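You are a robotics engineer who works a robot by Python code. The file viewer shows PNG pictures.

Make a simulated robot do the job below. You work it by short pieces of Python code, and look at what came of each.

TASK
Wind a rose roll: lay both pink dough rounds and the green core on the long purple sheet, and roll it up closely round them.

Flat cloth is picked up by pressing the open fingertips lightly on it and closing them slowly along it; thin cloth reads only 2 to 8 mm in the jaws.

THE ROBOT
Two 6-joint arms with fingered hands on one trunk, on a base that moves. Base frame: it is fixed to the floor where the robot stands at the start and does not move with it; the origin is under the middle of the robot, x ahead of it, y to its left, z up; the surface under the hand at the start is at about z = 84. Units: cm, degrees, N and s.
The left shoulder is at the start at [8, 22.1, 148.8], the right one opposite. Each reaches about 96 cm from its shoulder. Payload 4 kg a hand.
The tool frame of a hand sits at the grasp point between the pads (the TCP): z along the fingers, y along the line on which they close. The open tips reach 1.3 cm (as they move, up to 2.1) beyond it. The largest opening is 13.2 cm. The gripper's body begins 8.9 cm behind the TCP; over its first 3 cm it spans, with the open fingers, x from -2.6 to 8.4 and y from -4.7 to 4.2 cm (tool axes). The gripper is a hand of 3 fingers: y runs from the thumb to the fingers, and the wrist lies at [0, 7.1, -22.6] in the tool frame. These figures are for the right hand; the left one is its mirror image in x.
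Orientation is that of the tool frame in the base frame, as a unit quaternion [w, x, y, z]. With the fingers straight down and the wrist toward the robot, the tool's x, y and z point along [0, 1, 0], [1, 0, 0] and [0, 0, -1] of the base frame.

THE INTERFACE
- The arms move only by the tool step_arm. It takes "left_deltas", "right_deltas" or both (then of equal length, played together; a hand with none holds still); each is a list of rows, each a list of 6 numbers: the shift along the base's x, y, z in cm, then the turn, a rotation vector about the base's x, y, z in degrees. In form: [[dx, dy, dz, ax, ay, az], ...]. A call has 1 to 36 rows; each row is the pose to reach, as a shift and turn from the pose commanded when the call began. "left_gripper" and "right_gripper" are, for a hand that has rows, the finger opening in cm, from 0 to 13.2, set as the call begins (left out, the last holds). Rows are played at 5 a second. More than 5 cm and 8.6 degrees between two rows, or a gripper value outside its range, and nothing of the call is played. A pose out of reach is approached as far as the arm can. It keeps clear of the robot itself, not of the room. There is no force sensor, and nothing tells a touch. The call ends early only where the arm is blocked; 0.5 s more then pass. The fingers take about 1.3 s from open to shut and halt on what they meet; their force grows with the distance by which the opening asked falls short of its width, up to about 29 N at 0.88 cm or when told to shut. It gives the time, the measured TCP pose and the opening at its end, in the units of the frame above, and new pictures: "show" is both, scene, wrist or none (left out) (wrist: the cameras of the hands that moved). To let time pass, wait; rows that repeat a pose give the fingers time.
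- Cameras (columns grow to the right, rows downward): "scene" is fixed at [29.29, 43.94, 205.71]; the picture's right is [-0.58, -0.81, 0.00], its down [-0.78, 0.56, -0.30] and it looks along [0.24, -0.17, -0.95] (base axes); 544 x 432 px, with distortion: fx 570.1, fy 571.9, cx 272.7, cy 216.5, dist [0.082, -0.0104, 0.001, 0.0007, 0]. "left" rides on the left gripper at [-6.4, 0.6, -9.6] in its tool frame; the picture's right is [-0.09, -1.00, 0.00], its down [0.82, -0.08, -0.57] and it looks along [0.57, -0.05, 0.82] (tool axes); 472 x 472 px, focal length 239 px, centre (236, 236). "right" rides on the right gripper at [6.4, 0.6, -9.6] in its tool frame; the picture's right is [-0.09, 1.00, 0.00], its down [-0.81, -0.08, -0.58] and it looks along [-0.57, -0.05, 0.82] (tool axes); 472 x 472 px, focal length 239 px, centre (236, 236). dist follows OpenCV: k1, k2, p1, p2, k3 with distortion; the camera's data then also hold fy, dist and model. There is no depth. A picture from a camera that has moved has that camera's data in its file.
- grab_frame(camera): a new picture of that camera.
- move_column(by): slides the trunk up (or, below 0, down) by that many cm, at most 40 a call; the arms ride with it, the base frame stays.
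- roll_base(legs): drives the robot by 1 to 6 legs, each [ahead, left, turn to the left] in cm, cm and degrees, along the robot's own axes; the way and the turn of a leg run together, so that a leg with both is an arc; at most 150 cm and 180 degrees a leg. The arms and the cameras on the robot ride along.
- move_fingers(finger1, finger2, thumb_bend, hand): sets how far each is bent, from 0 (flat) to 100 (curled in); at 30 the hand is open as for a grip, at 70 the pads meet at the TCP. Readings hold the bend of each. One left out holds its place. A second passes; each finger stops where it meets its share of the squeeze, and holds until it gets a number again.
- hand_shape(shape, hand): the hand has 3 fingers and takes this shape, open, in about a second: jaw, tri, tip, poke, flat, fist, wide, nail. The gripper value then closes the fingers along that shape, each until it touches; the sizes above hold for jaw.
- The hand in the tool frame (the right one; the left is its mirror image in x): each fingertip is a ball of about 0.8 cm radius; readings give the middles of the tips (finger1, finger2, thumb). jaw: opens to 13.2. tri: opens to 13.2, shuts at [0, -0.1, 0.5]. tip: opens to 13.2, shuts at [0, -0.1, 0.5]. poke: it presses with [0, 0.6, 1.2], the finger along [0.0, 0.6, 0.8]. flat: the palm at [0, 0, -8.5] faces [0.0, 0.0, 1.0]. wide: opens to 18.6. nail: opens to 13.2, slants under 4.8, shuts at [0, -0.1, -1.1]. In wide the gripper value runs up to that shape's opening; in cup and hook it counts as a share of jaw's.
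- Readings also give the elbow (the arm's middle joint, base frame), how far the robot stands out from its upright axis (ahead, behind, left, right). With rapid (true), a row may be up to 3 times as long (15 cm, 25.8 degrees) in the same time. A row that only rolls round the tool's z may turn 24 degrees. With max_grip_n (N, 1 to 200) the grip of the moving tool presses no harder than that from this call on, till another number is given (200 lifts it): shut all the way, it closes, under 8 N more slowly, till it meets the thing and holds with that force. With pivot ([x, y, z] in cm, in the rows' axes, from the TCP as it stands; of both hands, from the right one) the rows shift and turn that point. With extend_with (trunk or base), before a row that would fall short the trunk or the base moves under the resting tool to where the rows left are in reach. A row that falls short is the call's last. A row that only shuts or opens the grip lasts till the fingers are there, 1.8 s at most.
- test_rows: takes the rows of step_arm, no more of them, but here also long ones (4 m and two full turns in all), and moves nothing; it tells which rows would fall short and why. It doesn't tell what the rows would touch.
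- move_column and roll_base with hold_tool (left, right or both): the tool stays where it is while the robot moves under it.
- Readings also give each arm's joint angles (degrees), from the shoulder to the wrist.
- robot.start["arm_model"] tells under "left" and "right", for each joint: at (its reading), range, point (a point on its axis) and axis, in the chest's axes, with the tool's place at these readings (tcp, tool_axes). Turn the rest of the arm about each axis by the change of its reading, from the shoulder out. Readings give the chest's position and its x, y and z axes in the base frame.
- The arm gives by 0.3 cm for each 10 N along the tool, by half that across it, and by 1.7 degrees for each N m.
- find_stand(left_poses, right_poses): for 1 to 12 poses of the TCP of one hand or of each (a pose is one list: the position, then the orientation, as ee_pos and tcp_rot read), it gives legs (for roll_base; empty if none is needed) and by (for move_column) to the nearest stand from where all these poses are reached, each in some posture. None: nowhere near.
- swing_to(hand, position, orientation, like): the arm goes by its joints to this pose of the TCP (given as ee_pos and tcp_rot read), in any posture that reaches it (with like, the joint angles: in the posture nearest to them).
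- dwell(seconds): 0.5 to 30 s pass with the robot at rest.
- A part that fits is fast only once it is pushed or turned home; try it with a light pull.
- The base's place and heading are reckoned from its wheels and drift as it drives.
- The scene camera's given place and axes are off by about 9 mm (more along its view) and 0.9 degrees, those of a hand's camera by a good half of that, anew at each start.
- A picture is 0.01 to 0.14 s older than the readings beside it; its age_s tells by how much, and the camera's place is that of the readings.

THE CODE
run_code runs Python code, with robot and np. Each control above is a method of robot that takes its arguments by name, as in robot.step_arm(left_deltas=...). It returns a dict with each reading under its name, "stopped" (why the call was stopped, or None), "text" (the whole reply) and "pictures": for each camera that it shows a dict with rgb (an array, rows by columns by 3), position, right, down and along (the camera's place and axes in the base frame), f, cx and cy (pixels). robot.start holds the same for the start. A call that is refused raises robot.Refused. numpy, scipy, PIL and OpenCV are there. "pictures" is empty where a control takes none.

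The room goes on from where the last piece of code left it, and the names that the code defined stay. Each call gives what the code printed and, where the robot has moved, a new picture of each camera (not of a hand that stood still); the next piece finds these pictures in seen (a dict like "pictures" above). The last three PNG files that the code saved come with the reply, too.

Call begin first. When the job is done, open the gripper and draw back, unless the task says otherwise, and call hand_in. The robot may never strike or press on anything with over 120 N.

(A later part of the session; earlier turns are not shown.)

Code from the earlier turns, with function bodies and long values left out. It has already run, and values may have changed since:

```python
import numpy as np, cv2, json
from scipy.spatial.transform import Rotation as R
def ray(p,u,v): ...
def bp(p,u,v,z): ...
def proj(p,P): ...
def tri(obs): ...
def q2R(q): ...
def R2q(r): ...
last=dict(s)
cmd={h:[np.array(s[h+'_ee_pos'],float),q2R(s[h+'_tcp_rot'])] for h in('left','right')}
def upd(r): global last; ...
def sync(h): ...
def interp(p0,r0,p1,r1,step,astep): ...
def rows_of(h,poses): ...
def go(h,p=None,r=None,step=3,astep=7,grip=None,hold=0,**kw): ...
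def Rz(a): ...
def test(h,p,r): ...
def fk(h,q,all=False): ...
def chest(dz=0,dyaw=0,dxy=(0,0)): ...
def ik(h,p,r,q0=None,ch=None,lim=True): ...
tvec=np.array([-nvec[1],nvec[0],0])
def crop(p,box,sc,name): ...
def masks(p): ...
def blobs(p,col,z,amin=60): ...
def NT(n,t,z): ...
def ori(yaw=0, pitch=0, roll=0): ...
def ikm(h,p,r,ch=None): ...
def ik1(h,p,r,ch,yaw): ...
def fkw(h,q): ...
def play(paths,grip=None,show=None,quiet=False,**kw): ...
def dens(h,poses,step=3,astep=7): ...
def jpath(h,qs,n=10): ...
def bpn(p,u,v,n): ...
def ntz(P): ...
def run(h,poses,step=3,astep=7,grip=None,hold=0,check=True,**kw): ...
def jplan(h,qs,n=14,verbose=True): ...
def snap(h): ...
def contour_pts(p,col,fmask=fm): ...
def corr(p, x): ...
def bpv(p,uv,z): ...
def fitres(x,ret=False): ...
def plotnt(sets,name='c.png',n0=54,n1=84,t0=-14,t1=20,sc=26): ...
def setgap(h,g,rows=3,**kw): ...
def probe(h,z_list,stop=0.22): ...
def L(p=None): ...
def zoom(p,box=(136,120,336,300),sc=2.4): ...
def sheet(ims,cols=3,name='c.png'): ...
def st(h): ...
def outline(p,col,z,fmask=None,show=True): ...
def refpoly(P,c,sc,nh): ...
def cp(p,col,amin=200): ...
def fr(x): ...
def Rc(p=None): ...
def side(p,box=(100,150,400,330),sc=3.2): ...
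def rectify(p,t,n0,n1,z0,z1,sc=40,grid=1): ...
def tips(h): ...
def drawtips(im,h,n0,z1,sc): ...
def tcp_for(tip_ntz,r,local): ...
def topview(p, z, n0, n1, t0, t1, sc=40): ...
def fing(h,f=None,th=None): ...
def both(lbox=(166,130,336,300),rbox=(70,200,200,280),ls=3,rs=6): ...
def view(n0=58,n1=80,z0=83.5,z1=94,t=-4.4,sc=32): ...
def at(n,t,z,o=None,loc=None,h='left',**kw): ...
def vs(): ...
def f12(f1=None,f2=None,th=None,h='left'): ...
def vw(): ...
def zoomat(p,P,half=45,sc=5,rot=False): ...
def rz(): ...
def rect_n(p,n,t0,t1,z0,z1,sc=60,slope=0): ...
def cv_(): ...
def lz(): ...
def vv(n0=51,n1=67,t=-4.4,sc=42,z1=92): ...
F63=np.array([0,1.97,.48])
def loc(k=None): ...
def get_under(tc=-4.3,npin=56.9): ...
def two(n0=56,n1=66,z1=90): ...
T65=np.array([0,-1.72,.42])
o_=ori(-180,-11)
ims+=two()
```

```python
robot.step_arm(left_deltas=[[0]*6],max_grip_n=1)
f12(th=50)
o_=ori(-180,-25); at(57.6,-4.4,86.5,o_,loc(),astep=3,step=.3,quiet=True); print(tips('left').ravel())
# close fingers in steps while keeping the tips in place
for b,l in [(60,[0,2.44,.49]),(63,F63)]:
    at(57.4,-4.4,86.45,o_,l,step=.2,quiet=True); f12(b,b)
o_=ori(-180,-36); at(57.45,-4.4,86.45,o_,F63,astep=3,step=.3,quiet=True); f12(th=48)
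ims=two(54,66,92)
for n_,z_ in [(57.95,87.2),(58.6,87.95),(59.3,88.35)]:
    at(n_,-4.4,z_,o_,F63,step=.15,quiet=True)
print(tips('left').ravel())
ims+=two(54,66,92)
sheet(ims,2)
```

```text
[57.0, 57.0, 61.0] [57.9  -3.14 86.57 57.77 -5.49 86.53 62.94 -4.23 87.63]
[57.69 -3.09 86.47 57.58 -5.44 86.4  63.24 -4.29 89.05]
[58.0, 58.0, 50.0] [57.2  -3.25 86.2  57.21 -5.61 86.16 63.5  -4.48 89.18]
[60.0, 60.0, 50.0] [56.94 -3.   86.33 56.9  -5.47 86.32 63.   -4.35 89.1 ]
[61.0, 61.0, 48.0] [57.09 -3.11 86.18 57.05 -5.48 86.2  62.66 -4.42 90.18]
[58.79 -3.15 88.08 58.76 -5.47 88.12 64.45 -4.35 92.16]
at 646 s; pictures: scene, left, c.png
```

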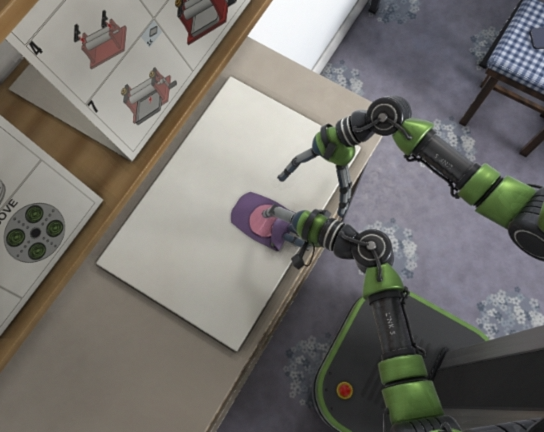

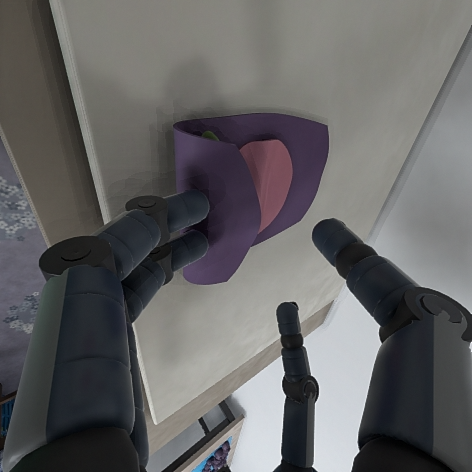

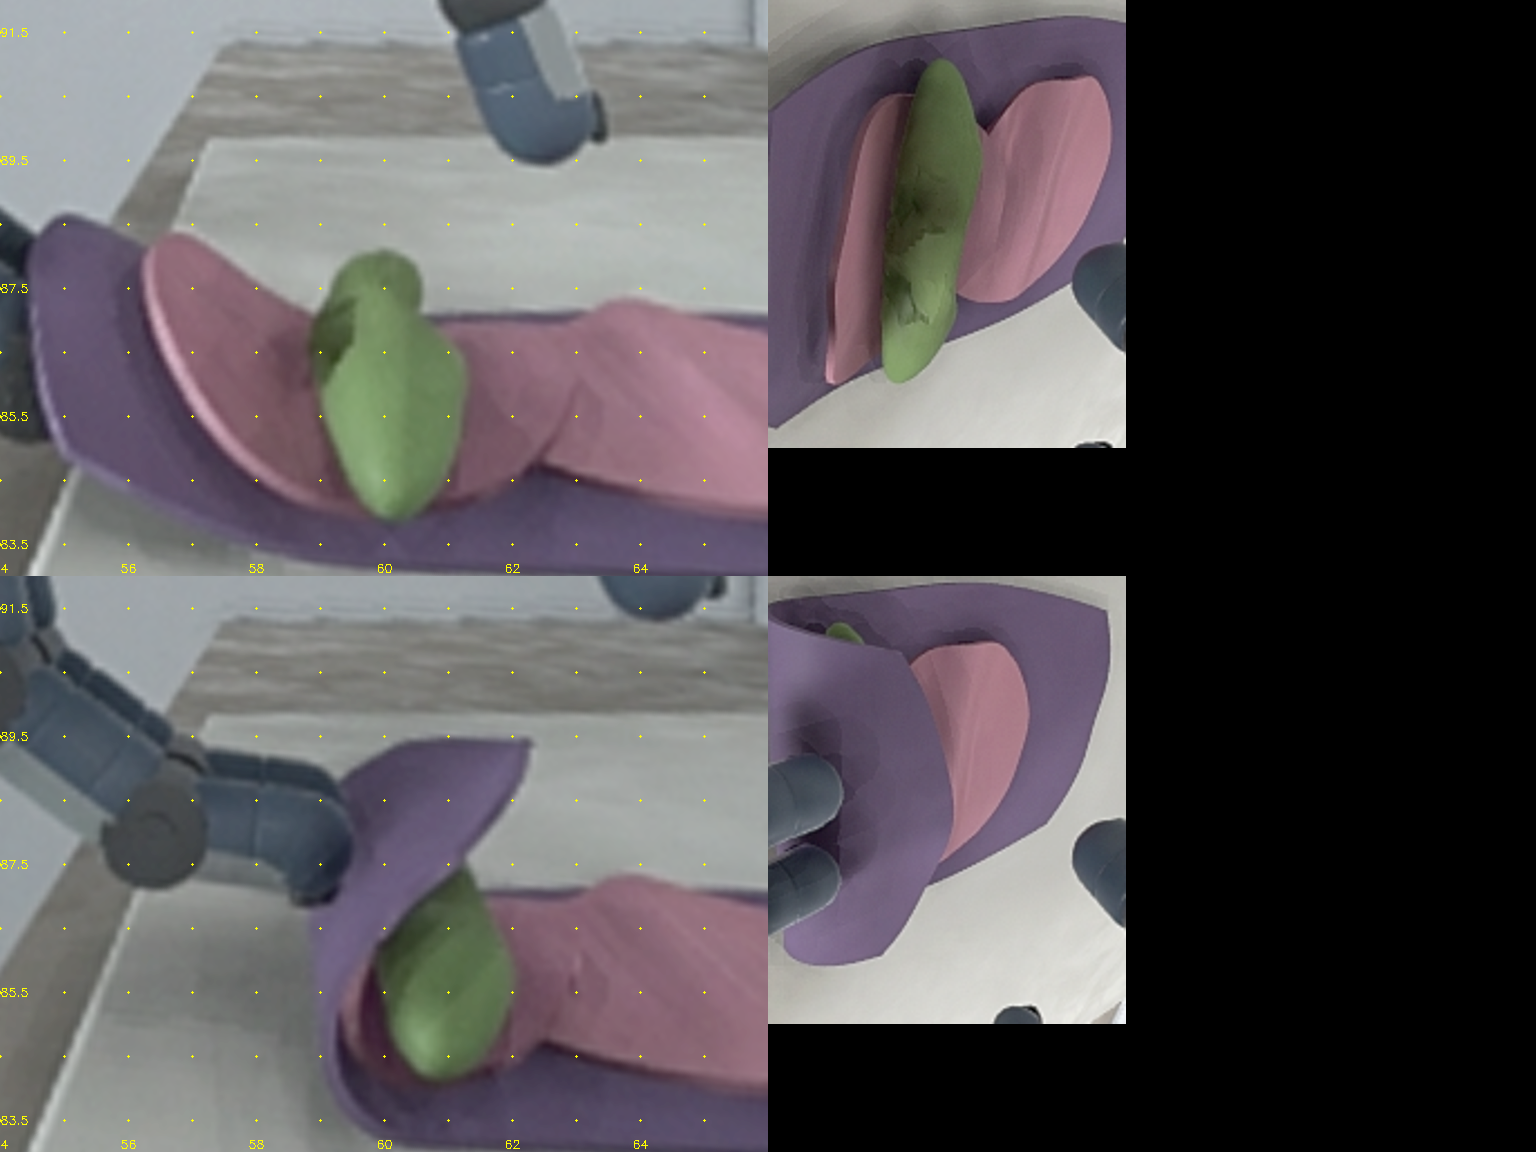

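```python
print(last['left_bend'], last['left_fingertips'])
at(59.3,-4.4,88.35,o_,loc(),step=.12,hold=1,quiet=True)
print(last['left_bend'], tips('left').ravel())
ims=two(55,67,92)
sheet(ims,2)
pr=Rc(); print(ntz(pr['position']))
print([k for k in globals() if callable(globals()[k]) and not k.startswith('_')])
```

```text
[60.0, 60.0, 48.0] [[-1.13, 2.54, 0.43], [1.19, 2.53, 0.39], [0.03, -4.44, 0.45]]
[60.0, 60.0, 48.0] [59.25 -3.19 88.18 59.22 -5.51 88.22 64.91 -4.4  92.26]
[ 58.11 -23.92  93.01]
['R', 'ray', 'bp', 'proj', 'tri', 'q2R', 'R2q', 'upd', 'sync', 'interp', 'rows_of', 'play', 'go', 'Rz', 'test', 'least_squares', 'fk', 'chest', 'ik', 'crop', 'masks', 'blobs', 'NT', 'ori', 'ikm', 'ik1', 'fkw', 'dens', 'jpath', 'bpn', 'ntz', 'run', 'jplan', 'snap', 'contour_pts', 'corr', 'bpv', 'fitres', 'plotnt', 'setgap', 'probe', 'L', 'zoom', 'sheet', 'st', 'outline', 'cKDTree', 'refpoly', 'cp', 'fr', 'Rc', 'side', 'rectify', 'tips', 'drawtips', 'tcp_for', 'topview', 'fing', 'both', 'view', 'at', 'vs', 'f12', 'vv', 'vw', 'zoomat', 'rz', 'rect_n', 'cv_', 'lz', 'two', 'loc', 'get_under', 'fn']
at 649 s; pictures: scene, left, c.png
```

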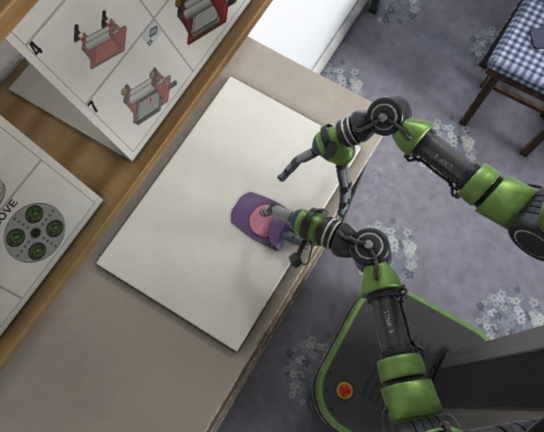

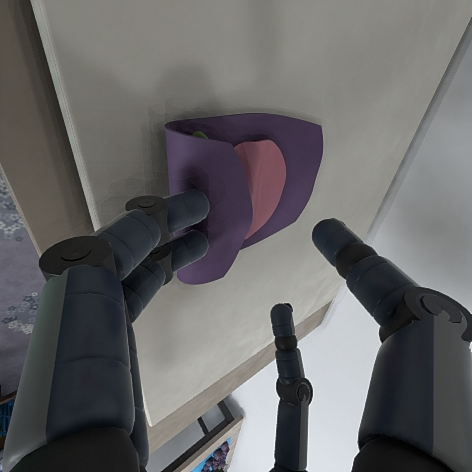

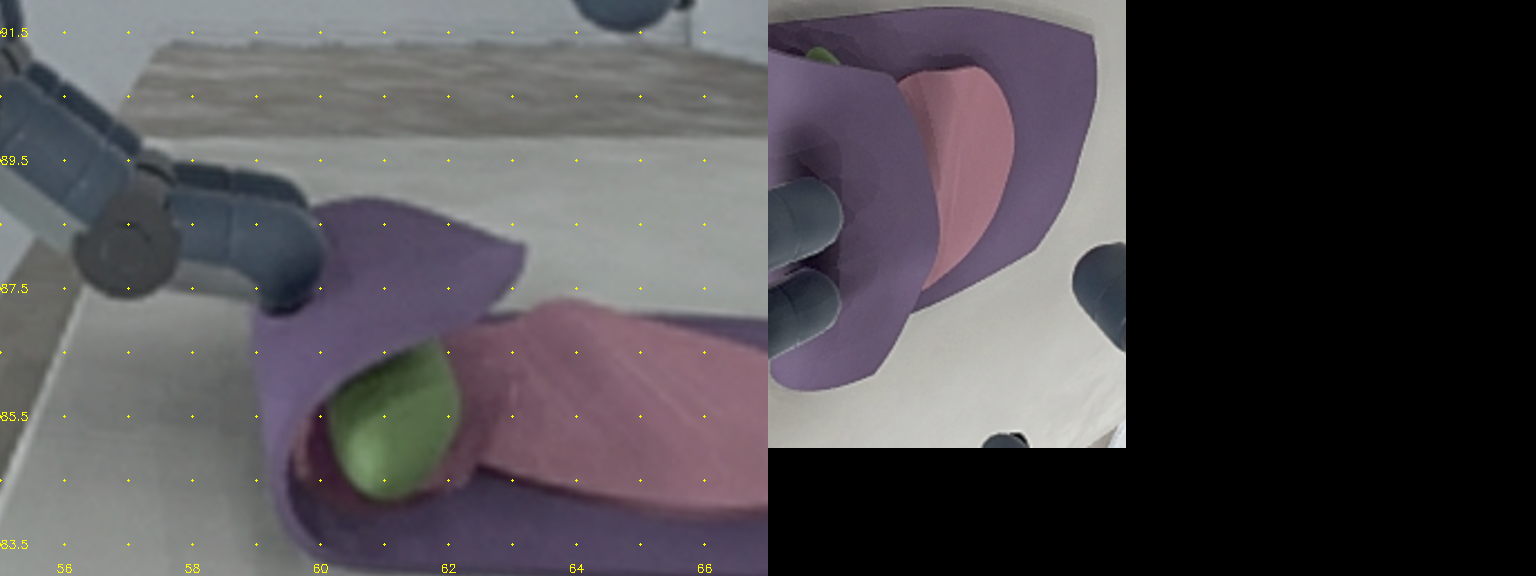

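```python
print(last['right_joints'] if 'right_joints' in last else [k for k in last if 'right' in k])
for tilt in [-46,-50,-55]:
    o=ori(180,0,tilt)
    off=ntz(o.apply([6.4,.6,-9.6])); 
    p=NT(61.8-off[0],-12.5,88.9-off[2])
    path=interp(*cmd['right'],p,o,1,3)
    print(tilt,off,ntz(p),robot.test_rows(right_deltas=rows_of('right',path))['text'][:300])
```

```text
['right_ee_pos', 'right_tcp_rot', 'right_finger_gap', 'right_shape', 'right_bend', 'right_fingertips', 'right_joint angles', 'right_elbow', 'right hand out of reach, approached as far as the arm can', "right joints allow a turn about the tool's z of"]
-46 [ -0.6  -11.35   2.06] [ 62.4  -12.5   86.84] every row is in reach
right fingertips at the last pose, as now bent (base frame): [[55.7, 9.5, 85.6], [55.0, 11.1, 87.4], [69.1, 16.1, 86.6]]
-50 [ -0.6  -11.47   1.27] [ 62.4  -12.5   87.63] every row is in reach
right fingertips at the last pose, as now bent (base frame): [[55.7, 9.6, 86.4], [55.1, 11.0, 88.2], [69.1, 16.1, 87.4]]
-55 [ -0.6  -11.53   0.26] [ 62.4  -12.5   88.64] every row is in reach
right fingertips at the last pose, as now bent (base frame): [[55.6, 9.7, 87.4], [55.1, 11.0, 89.3], [69.1, 16.1, 88.4]]
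at 649 s; pictures: scene
```

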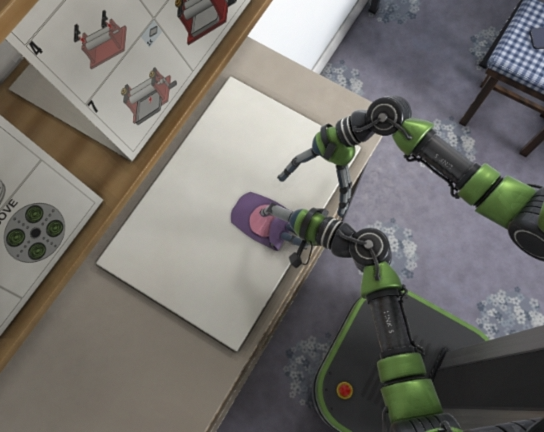

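```python
o=ori(180,0,-58); off=ntz(o.apply([6.4,.6,-9.6])); p=NT(61.8-off[0],-13,89.1-off[2]); print(ntz(p))
run('right',[(p+[0,0,1.5],o),(p,o)],step=.8,astep=3,hold=1)
print(tips('right').ravel(), ntz(Rc()['position']))
ims=two(55,67,92); sheet(ims,2)
```

```text
[ 62.4  -13.    89.44]
right t 650.6 ntz [ 62.39 -13.15  89.42] err [ 0.05 -0.15 -0.02] aerr [-0.35 -0.03  0.15] gap 13.14
[ 54.96 -13.28  88.16  55.01 -12.05  90.23  69.92 -12.75  89.08] [ 62.09 -23.15  89.45]
at 651 s; pictures: scene, right, c.png
```

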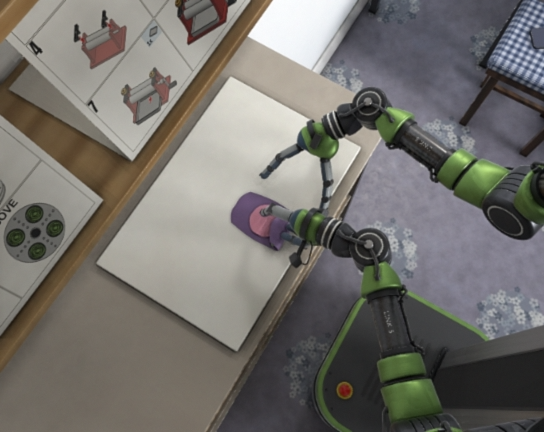

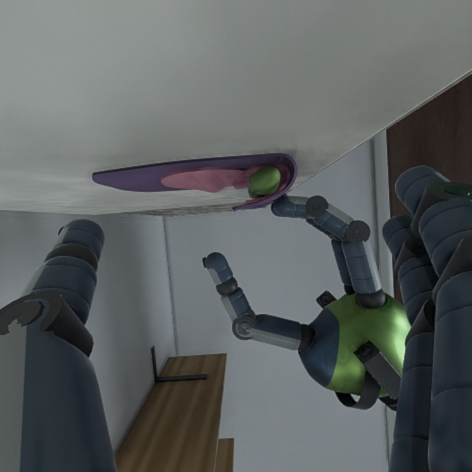

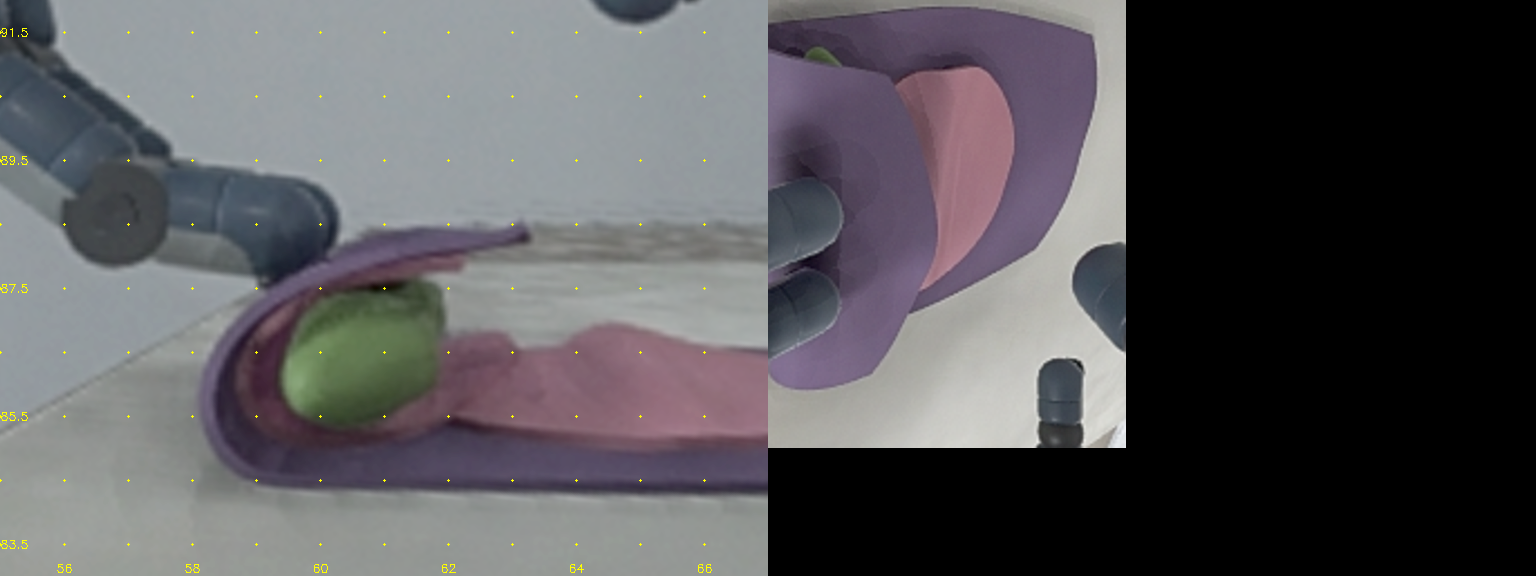

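```python
def pv(n0=56,n1=66,z0=84.3,z1=90.5,sc=70,t=-4.4,mark=True,p=None):
    p=Rc() if p is None else p
    im=rectify(p,t,n0,n1,z0,z1,sc)
    if mark:
        T=tips('left')
        for k,(c,r) in enumerate([(T[:2].mean(0),.8),(T[2],.87)]):
            cv2.circle(im,(int((c[0]-n0)*sc),int((z1-c[2])*sc)),int(r*sc),(0,255,255),1)
    return im
def tw(n0=56,n1=66): return [pv(n0,n1),zoom(L(),(156,110,336,310),2.17)]
ims=[]
for n_,z_ in [(59.65,88.35),(60.0,88.4)]:
    at(n_,-4.4,z_,o_,loc(),step=.1,hold=1,quiet=True); print(last['left_bend'], tips('left').ravel())
    ims+=tw()
sheet(ims,2)
```

```text
[60.0, 60.0, 48.0] [59.79 -3.26 88.14 59.76 -5.58 88.18 65.45 -4.47 92.22]
[60.0, 60.0, 48.0] [60.03 -3.26 88.31 60.   -5.58 88.35 65.69 -4.47 92.39]
at 653 s; pictures: scene, left, c.png
```

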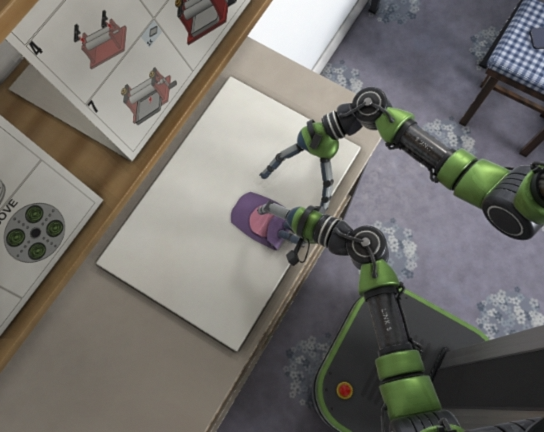

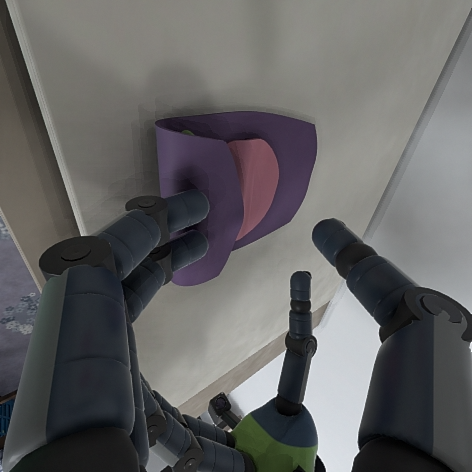

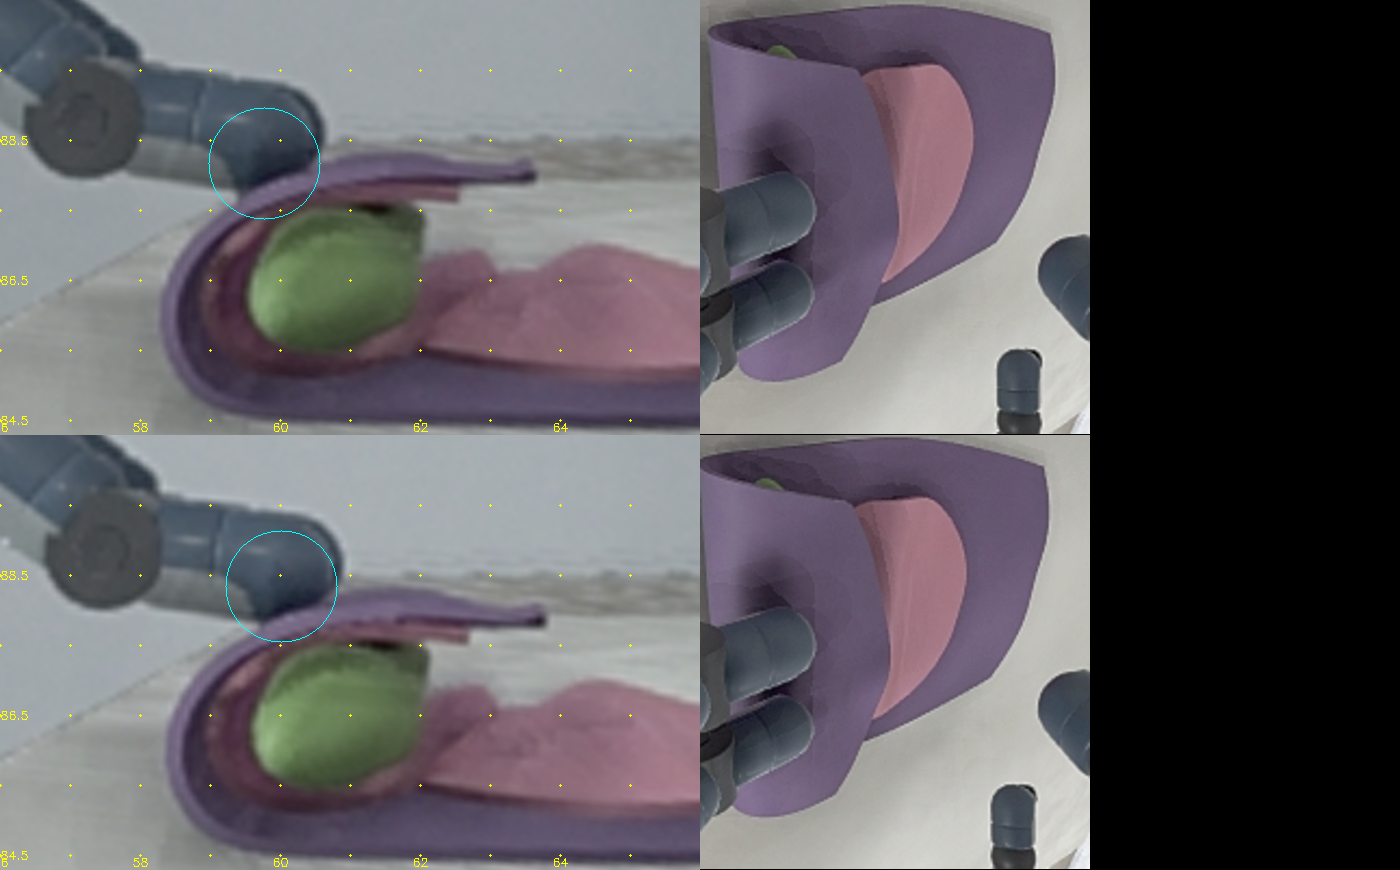

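```python
def th_to(b,n=6):
    for i in range(n):
        r=upd(robot.move_fingers(hand='left',thumb_bend=float(b)))
        if abs(r['left_bend'][2]-b)<.6: break
    print(r['left_bend'],r['left_fingertips'],tips('left').ravel())
def fi_to(b,n=6):
    for i in range(n):
        r=upd(robot.move_fingers(hand='left',finger1=float(b),finger2=float(b)))
        if max(abs(r['left_bend'][0]-b),abs(r['left_bend'][1]-b))<.6: break
    print(r['left_bend'],r['left_fingertips'],tips('left').ravel())
th_to(70); ims=[pv(56,66,84.3,94,55)]
th_to(76); ims+=[pv(56,66,84.3,94,55)]
sheet(ims,2)
```

```text
[60.0, 60.0, 53.0] [[-1.13, 2.54, 0.43], [1.19, 2.53, 0.39], [-0.01, -3.65, 0.38]] [60.04 -3.27 88.32 60.01 -5.59 88.36 65.02 -4.43 91.99]
[60.0, 60.0, 66.0] [[-1.13, 2.54, 0.43], [1.19, 2.53, 0.39], [-0.04, -1.52, 0.31]] [60.04 -3.27 88.32 60.01 -5.59 88.36 63.25 -4.39 90.8 ]
at 667 s; pictures: scene, left, c.png
```

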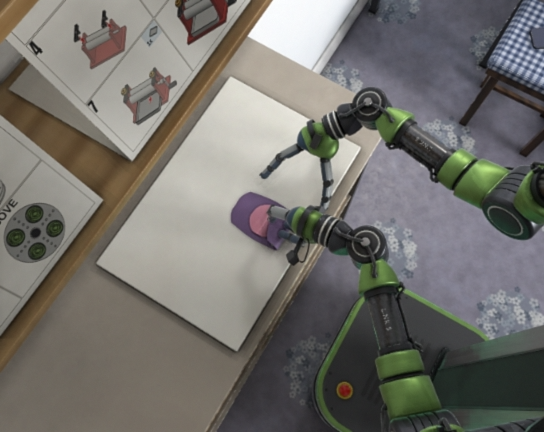

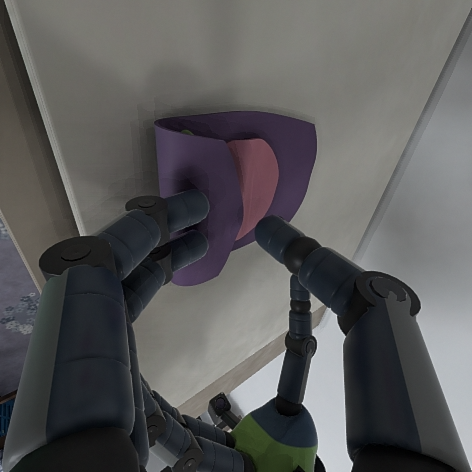

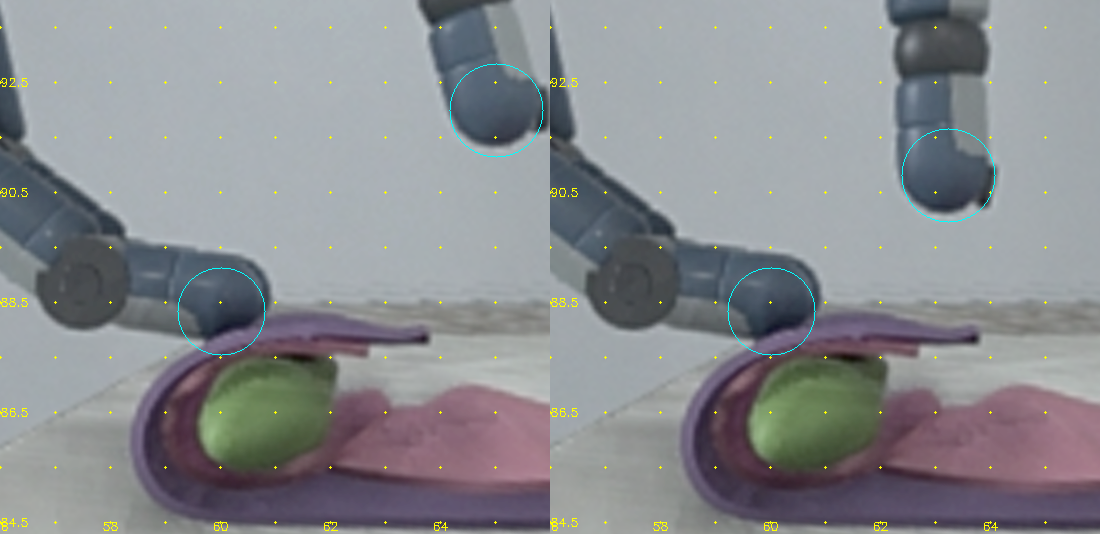

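```python
upd(robot.move_fingers(hand='left',finger1=60.,finger2=60.,thumb_bend=66.))
upd(robot.step_arm(left_deltas=[[0]*6],max_grip_n=4))
print(last['left_bend'],tips('left').ravel())
def F(): return tips('left')[:2].mean(0)
def T(): return tips('left')[2]
def mv(n,z,pitch,k=None,t=-4.4,step=.12,astep=2,hold=1,l=None):
    """move finger centre (k None) or thumb centre (k=1) to n,z with the given pitch, interpolating about that point"""
    l=loc(k) if l is None else np.array(l,float)
    p0,r0=cmd['left']; c0=ntz(p0+r0.apply(l)); o1=ori(-180,pitch)
    ang=np.degrees((o1*r0.inv()).magnitude()); c1=np.array([n,t,z])
    N=int(max(1,np.ceil(np.linalg.norm(c1-c0)/step),np.ceil(ang/astep)))
    rv=(o1*r0.inv()).as_rotvec(); path=[]
    for i in range(1,N+1):
        o=R.from_rotvec(rv*i/N)*r0; path.append((tcp_for(c0+(c1-c0)*i/N,o,l),o))
    path+=[path[-1]]*hold
    sub=path[::max(1,int(np.ceil(len(path)/30)))]+[path[-1]]
    tx=robot.test_rows(left_deltas=rows_of('left',sub))['text']
    if 'every row is in reach' not in tx: raise RuntimeError(tx)
    play({'left':path},quiet=True)
    print('bend',last['left_bend'],'F',F(),'T',T())
mv(60.3,88.4,-12)
ims=[pv()]
for b in [62,64]:
    l=loc()+[0,-.18,0]; mv(60.3,88.4,-12,l=l,hold=0); fi_to(b,2); 
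mv(60.3,88.4,-12); ims+=[pv()]
sheet(ims,2)
```

```text
[60.0, 60.0, 66.0] [60.18 -3.16 88.33 60.21 -5.54 88.37 63.3  -4.36 90.74]
bend [60.0, 60.0, 66.0] F [60.34 -4.3  88.42] T [64.15 -4.29 89.35]
bend [60.0, 60.0, 66.0] F [60.29 -4.34 88.45] T [64.1  -4.34 89.38]
[62.0, 62.0, 66.0] [[-1.25, 2.2, 0.52], [1.15, 2.05, 0.51], [-0.06, -1.53, 0.39]] [60.47 -3.13 88.48 60.61 -5.54 88.53 64.09 -4.34 89.39]
bend [62.0, 62.0, 66.0] F [60.05 -4.32 88.26] T [63.56 -4.3  89.12]
[64.0, 64.0, 66.0] [[-1.26, 1.83, 0.51], [1.2, 1.84, 0.5], [-0.06, -1.53, 0.39]] [60.28 -3.07 88.29 60.26 -5.53 88.3  63.54 -4.28 89.11]
bend [64.0, 64.0, 66.0] F [60.28 -4.27 88.33] T [63.55 -4.26 89.15]
at 675 s; pictures: scene, left, c.png
```

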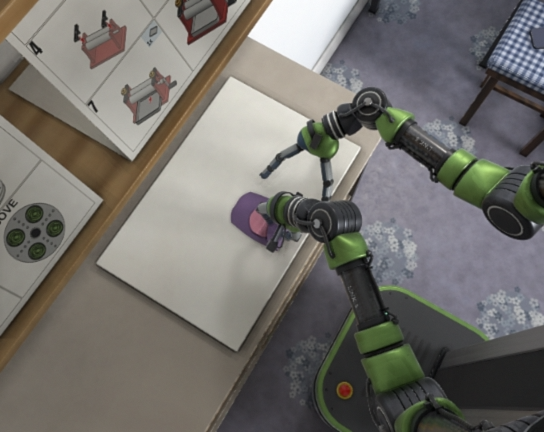

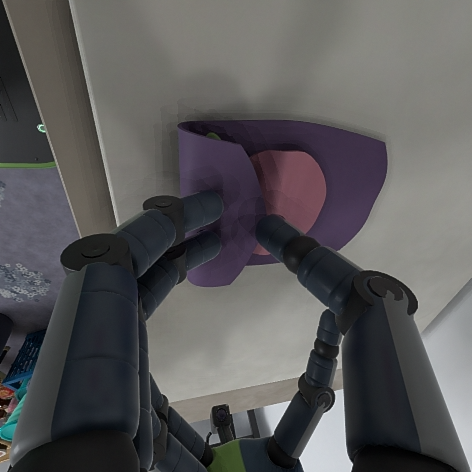

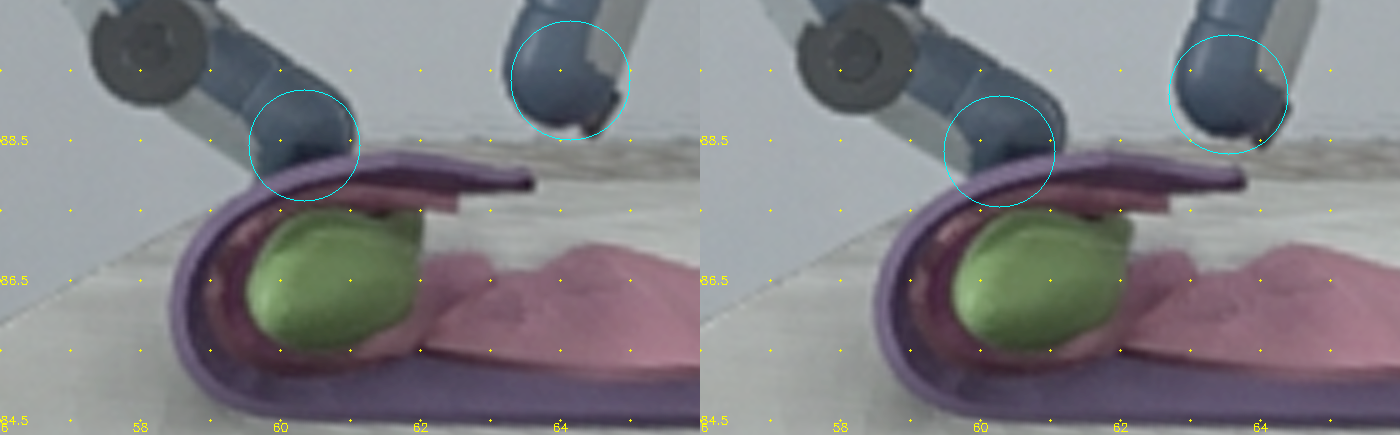

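```python
ims=[]
for b in [66,68,70,72]:
    l=loc()+[0,-.18,0]; mv(60.35,88.42,-12,l=l,hold=0); fi_to(b,2)
    if b in (68,72): mv(60.4,88.42,-12); ims+=tw()
sheet(ims,2)
```

```text
bend [64.0, 64.0, 66.0] F [60.06 -4.3  88.2 ] T [63.32 -4.29 89.02]
[66.0, 66.0, 66.0] [[-1.15, 1.49, 0.63], [1.23, 1.55, 0.56], [-0.06, -1.53, 0.39]] [60.4  -3.18 88.15 60.32 -5.56 88.21 63.3  -4.28 89.02]
bend [66.0, 66.0, 66.0] F [60.29 -4.28 88.25] T [63.18 -4.24 89.04]
[68.0, 67.0, 66.0] [[-1.18, 1.15, 0.6], [1.24, 1.18, 0.57], [-0.06, -1.53, 0.39]] [60.55 -3.14 88.32 60.5  -5.56 88.35 63.12 -4.27 89.09]
bend [68.0, 68.0, 66.0] F [60.34 -4.34 88.27] T [62.94 -4.27 89.03]
bend [68.0, 68.0, 66.0] F [60.08 -4.38 88.36] T [62.67 -4.31 89.12]
[69.0, 70.0, 66.0] [[-1.19, 0.89, 0.61], [1.14, 0.77, 0.62], [-0.06, -1.53, 0.39]] [60.35 -3.17 88.42 60.46 -5.5  88.43 62.67 -4.31 89.14]
bend [69.0, 70.0, 66.0] F [60.18 -4.26 88.33] T [62.44 -4.24 89.05]
[72.0, 72.0, 66.0] [[-1.26, 0.5, 0.3], [1.25, 0.49, 0.3], [-0.06, -1.53, 0.39]] [60.43 -3.03 88.7  60.43 -5.54 88.7  62.43 -4.24 89.04]
bend [72.0, 72.0, 66.0] F [60.54 -4.21 88.29] T [62.46 -4.13 88.67]
at 685 s; pictures: scene, left, c.png
```

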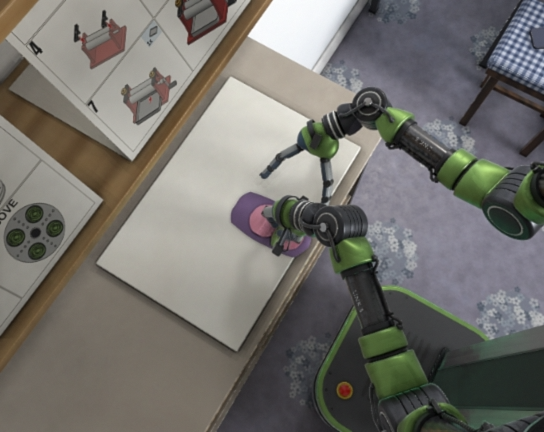

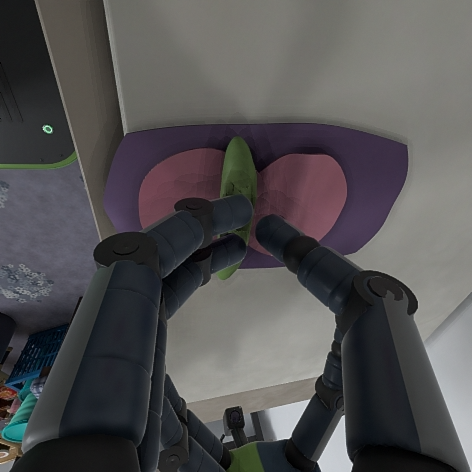

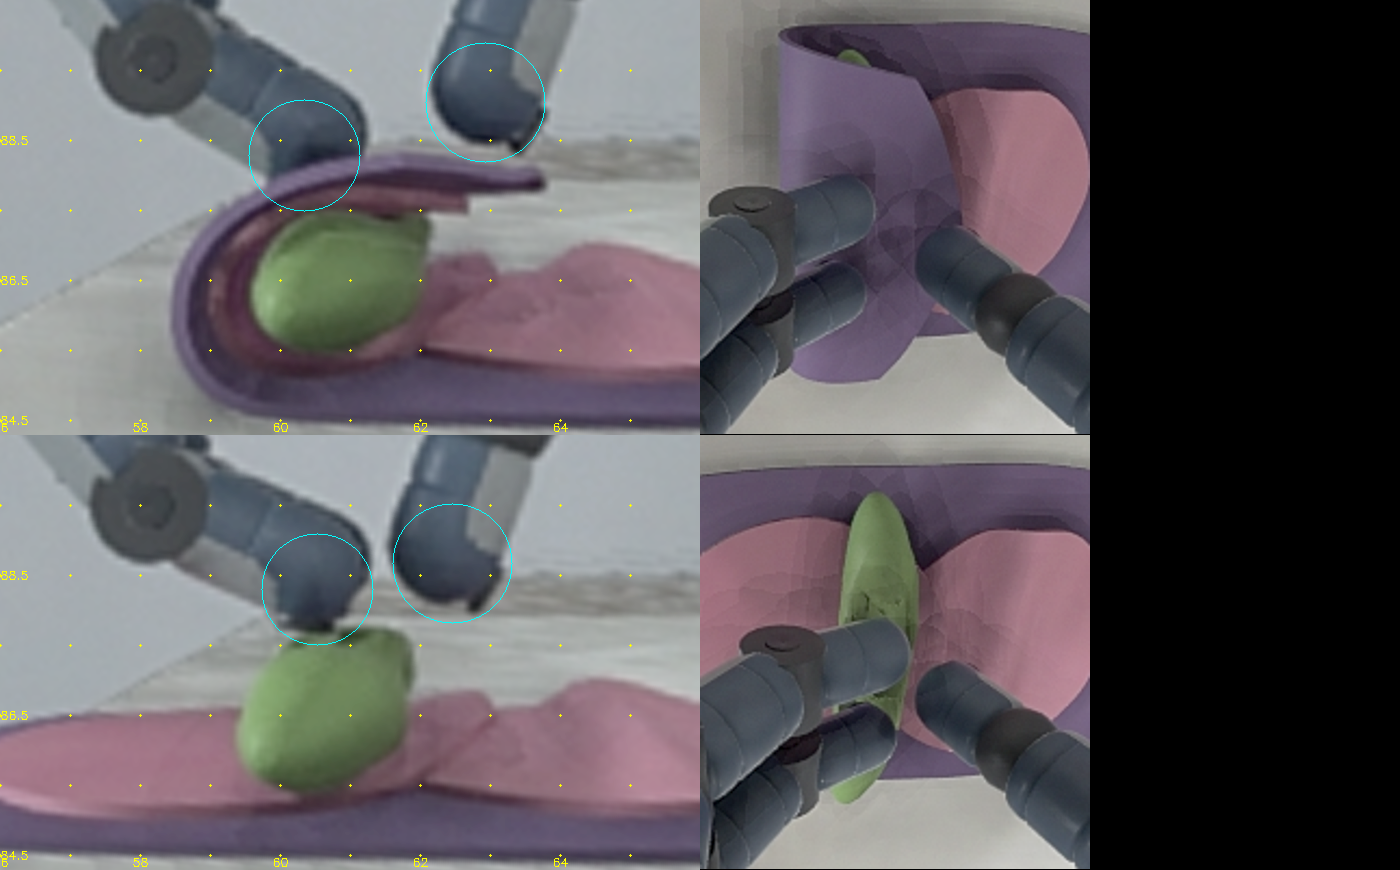

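```python
mv(60.4,92,-12,step=.8)
f12(55,55,70); 
go('right',cmd['right'][0]+np.array([0,0,4.])-3*tvec,step=1,quiet=True)
ims=[]
for b in [15,0]:
    for i in range(2): r=upd(robot.move_fingers(hand='right',finger1=float(b),finger2=float(b),thumb_bend=70.))
    print(r['right_bend'],r['right_fingertips'],tips('right').ravel())
    ims.append(snap('right')['rgb'])
sheet(ims,2)
```

```text
bend [72.0, 72.0, 66.0] F [60.3  -4.28 91.8 ] T [62.23 -4.2  92.18]
[69.0, 69.0, 70.0] [59.61 -3.04 91.58 59.59 -5.47 91.57 61.53 -4.32 92.04]
[15.0, 15.0, 70.0] [[1.21, 9.0, -0.23], [-1.19, 9.04, -0.27], [0.03, -0.84, 0.37]] [ 53.4  -17.01  92.58  53.36 -15.76  94.63  63.24 -15.85  93.24]
[1.0, 0.0, 70.0] [[1.2, 10.28, -1.22], [-1.14, 10.24, -1.38], [0.03, -0.84, 0.37]] [ 52.13 -17.85  93.12  52.17 -16.73  95.18  63.24 -15.85  93.24]
at 694 s; pictures: scene, right, left, c.png
```

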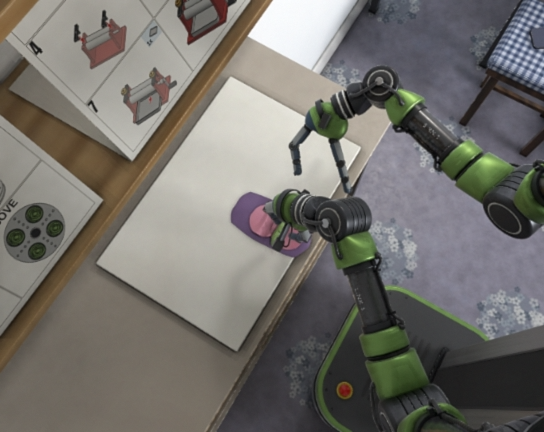

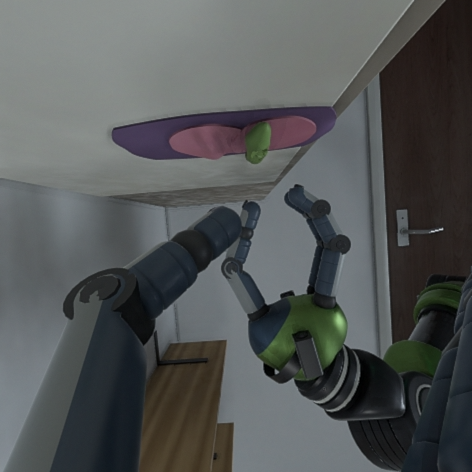

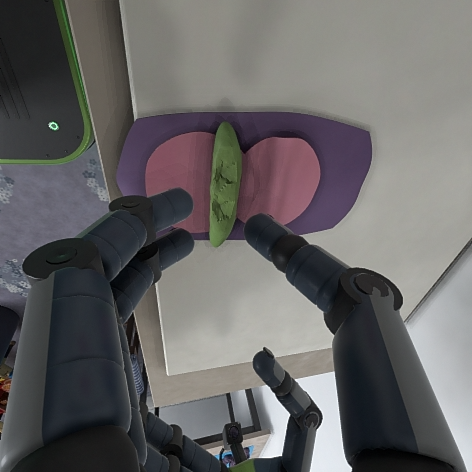

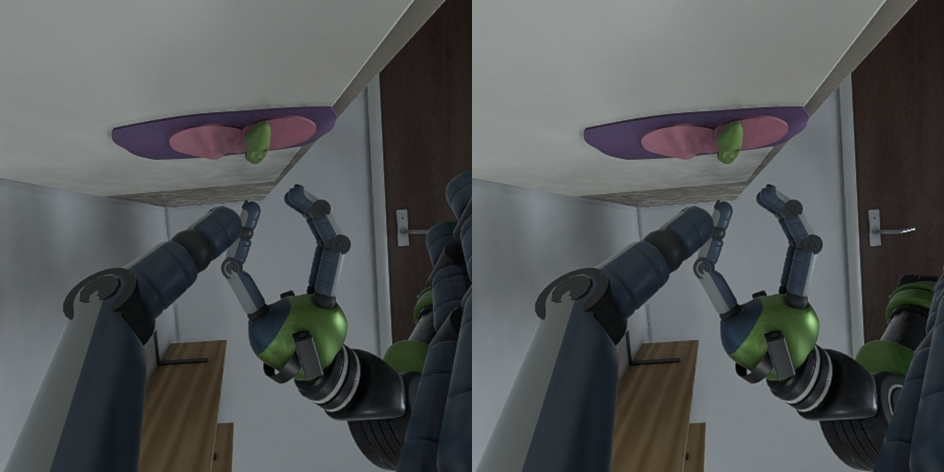

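```python
f12(50,50,50); f12(50,50,50)
pl=L()
im=topview(pl,85.55,52,75,-12,3,40)
sheet([im],1)
print(last['left_bend'])
```

```text
[50.0, 50.0, 63.0] [56.88 -3.06 90.87 56.8  -5.44 91.02 62.71 -4.27 92.32]
[50.0, 50.0, 54.0] [56.88 -3.06 90.87 56.8  -5.44 91.02 64.36 -4.32 92.48]
[50.0, 50.0, 54.0]
at 697 s; pictures: scene, left, c.png
```

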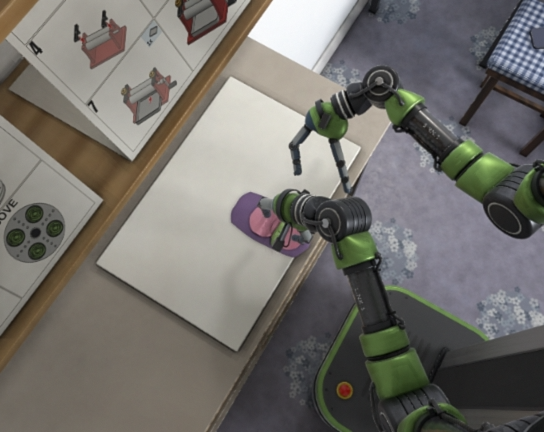

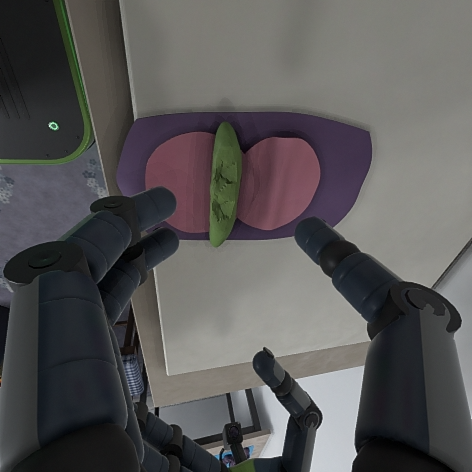

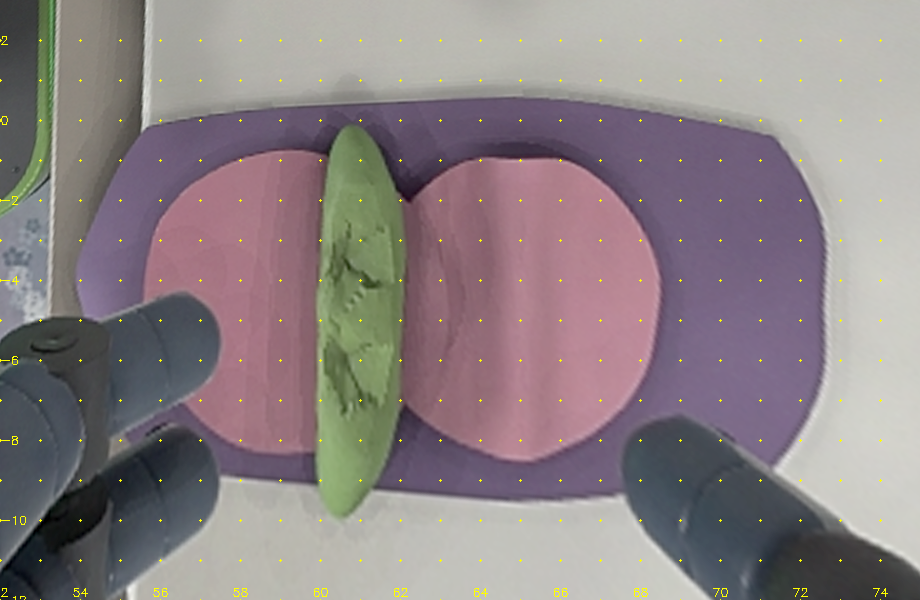

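```python
oR=ori(180,0,-54)
run('right',[(NT(60.6,-13,89.3),oR)],step=.8,astep=3,hold=1)
upd(robot.step_arm(left_deltas=[[0]*6],max_grip_n=8))
th_to(70); fi_to(55)
get_under()
ims=[pv(52,62,83,90)]+[zoom(L(),(116,110,336,310),2.17)]
sheet(ims,2)
```

```text
right t 698.6 ntz [ 60.62 -12.93  89.19] err [-0.01  0.07 -0.11] aerr [0.07 0.13 0.13] gap 9.79
[50.0, 50.0, 70.0] [[-1.19, 3.98, 0.55], [1.19, 4.01, 0.39], [0.02, -0.84, 0.41]] [56.88 -3.06 90.86 56.8  -5.44 91.01 61.55 -4.29 92.02]
[55.0, 55.0, 70.0] [[-1.2, 3.31, 0.54], [1.08, 3.22, 0.48], [0.02, -0.84, 0.41]] [57.53 -3.05 91.02 57.59 -5.33 91.1  61.55 -4.29 92.03]
[55.0, 55.0, 70.0] [53.01 -3.06 88.77 53.06 -5.34 88.86 56.84 -4.3  90.38]
[55.0, 55.0, 70.0] [52.99 -3.06 88.77 53.04 -5.34 88.85 56.82 -4.29 90.37]
[53.   -3.18 85.05 53.06 -5.46 85.14 56.82 -4.41 86.67]
[57.0, 57.0, 70.0] [53.32 -3.22 85.28 53.31 -5.58 85.24 56.82 -4.41 86.67]
[53.47 -3.2  85.1  53.46 -5.56 85.04 56.89 -4.39 86.66]
[61.0, 61.0, 70.0] [54.04 -3.21 85.35 54.02 -5.56 85.25 56.9  -4.4  86.66]
[63.0, 63.0, 70.0] [54.41 -3.19 85.39 54.36 -5.6  85.41 56.9  -4.4  86.66]
at 712 s; pictures: scene, right, left, c.png
```

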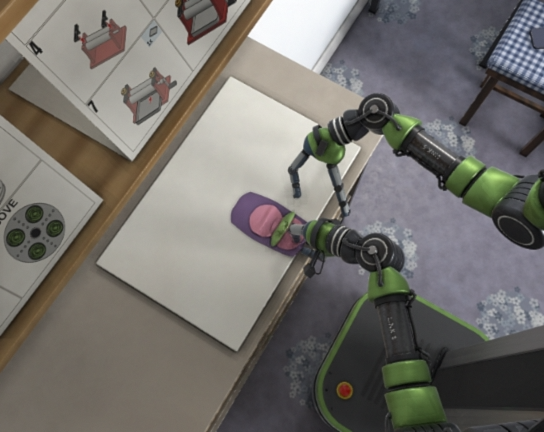

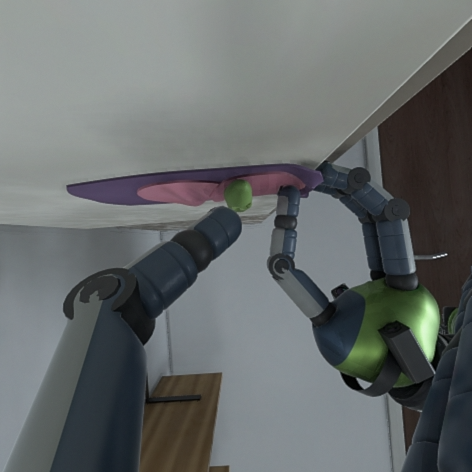

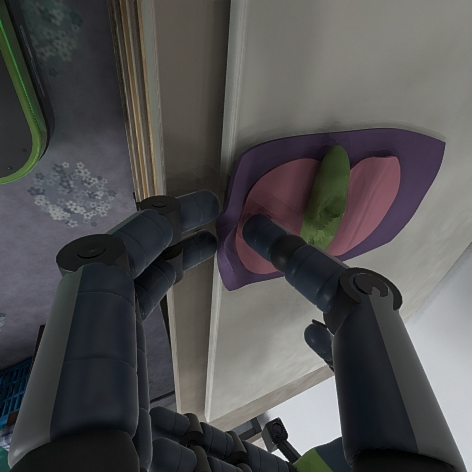

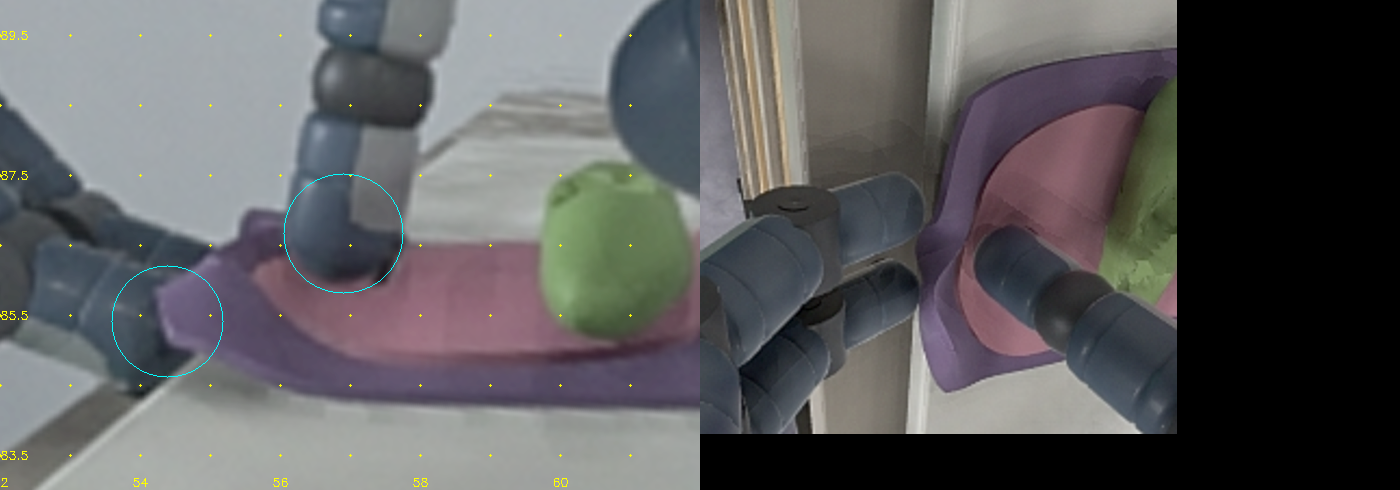

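```python
def e2(): return [pv(52,62,83,90),zoom(L(),(156,130,316,310),2.7)]
f12(65,55); ims=e2()
sheet(ims,2)
```

```text
[65.0, 56.0, 70.0] [54.64 -3.23 85.61 53.18 -5.56 84.92 56.91 -4.4  86.66]
at 713 s; pictures: scene, c.png
```

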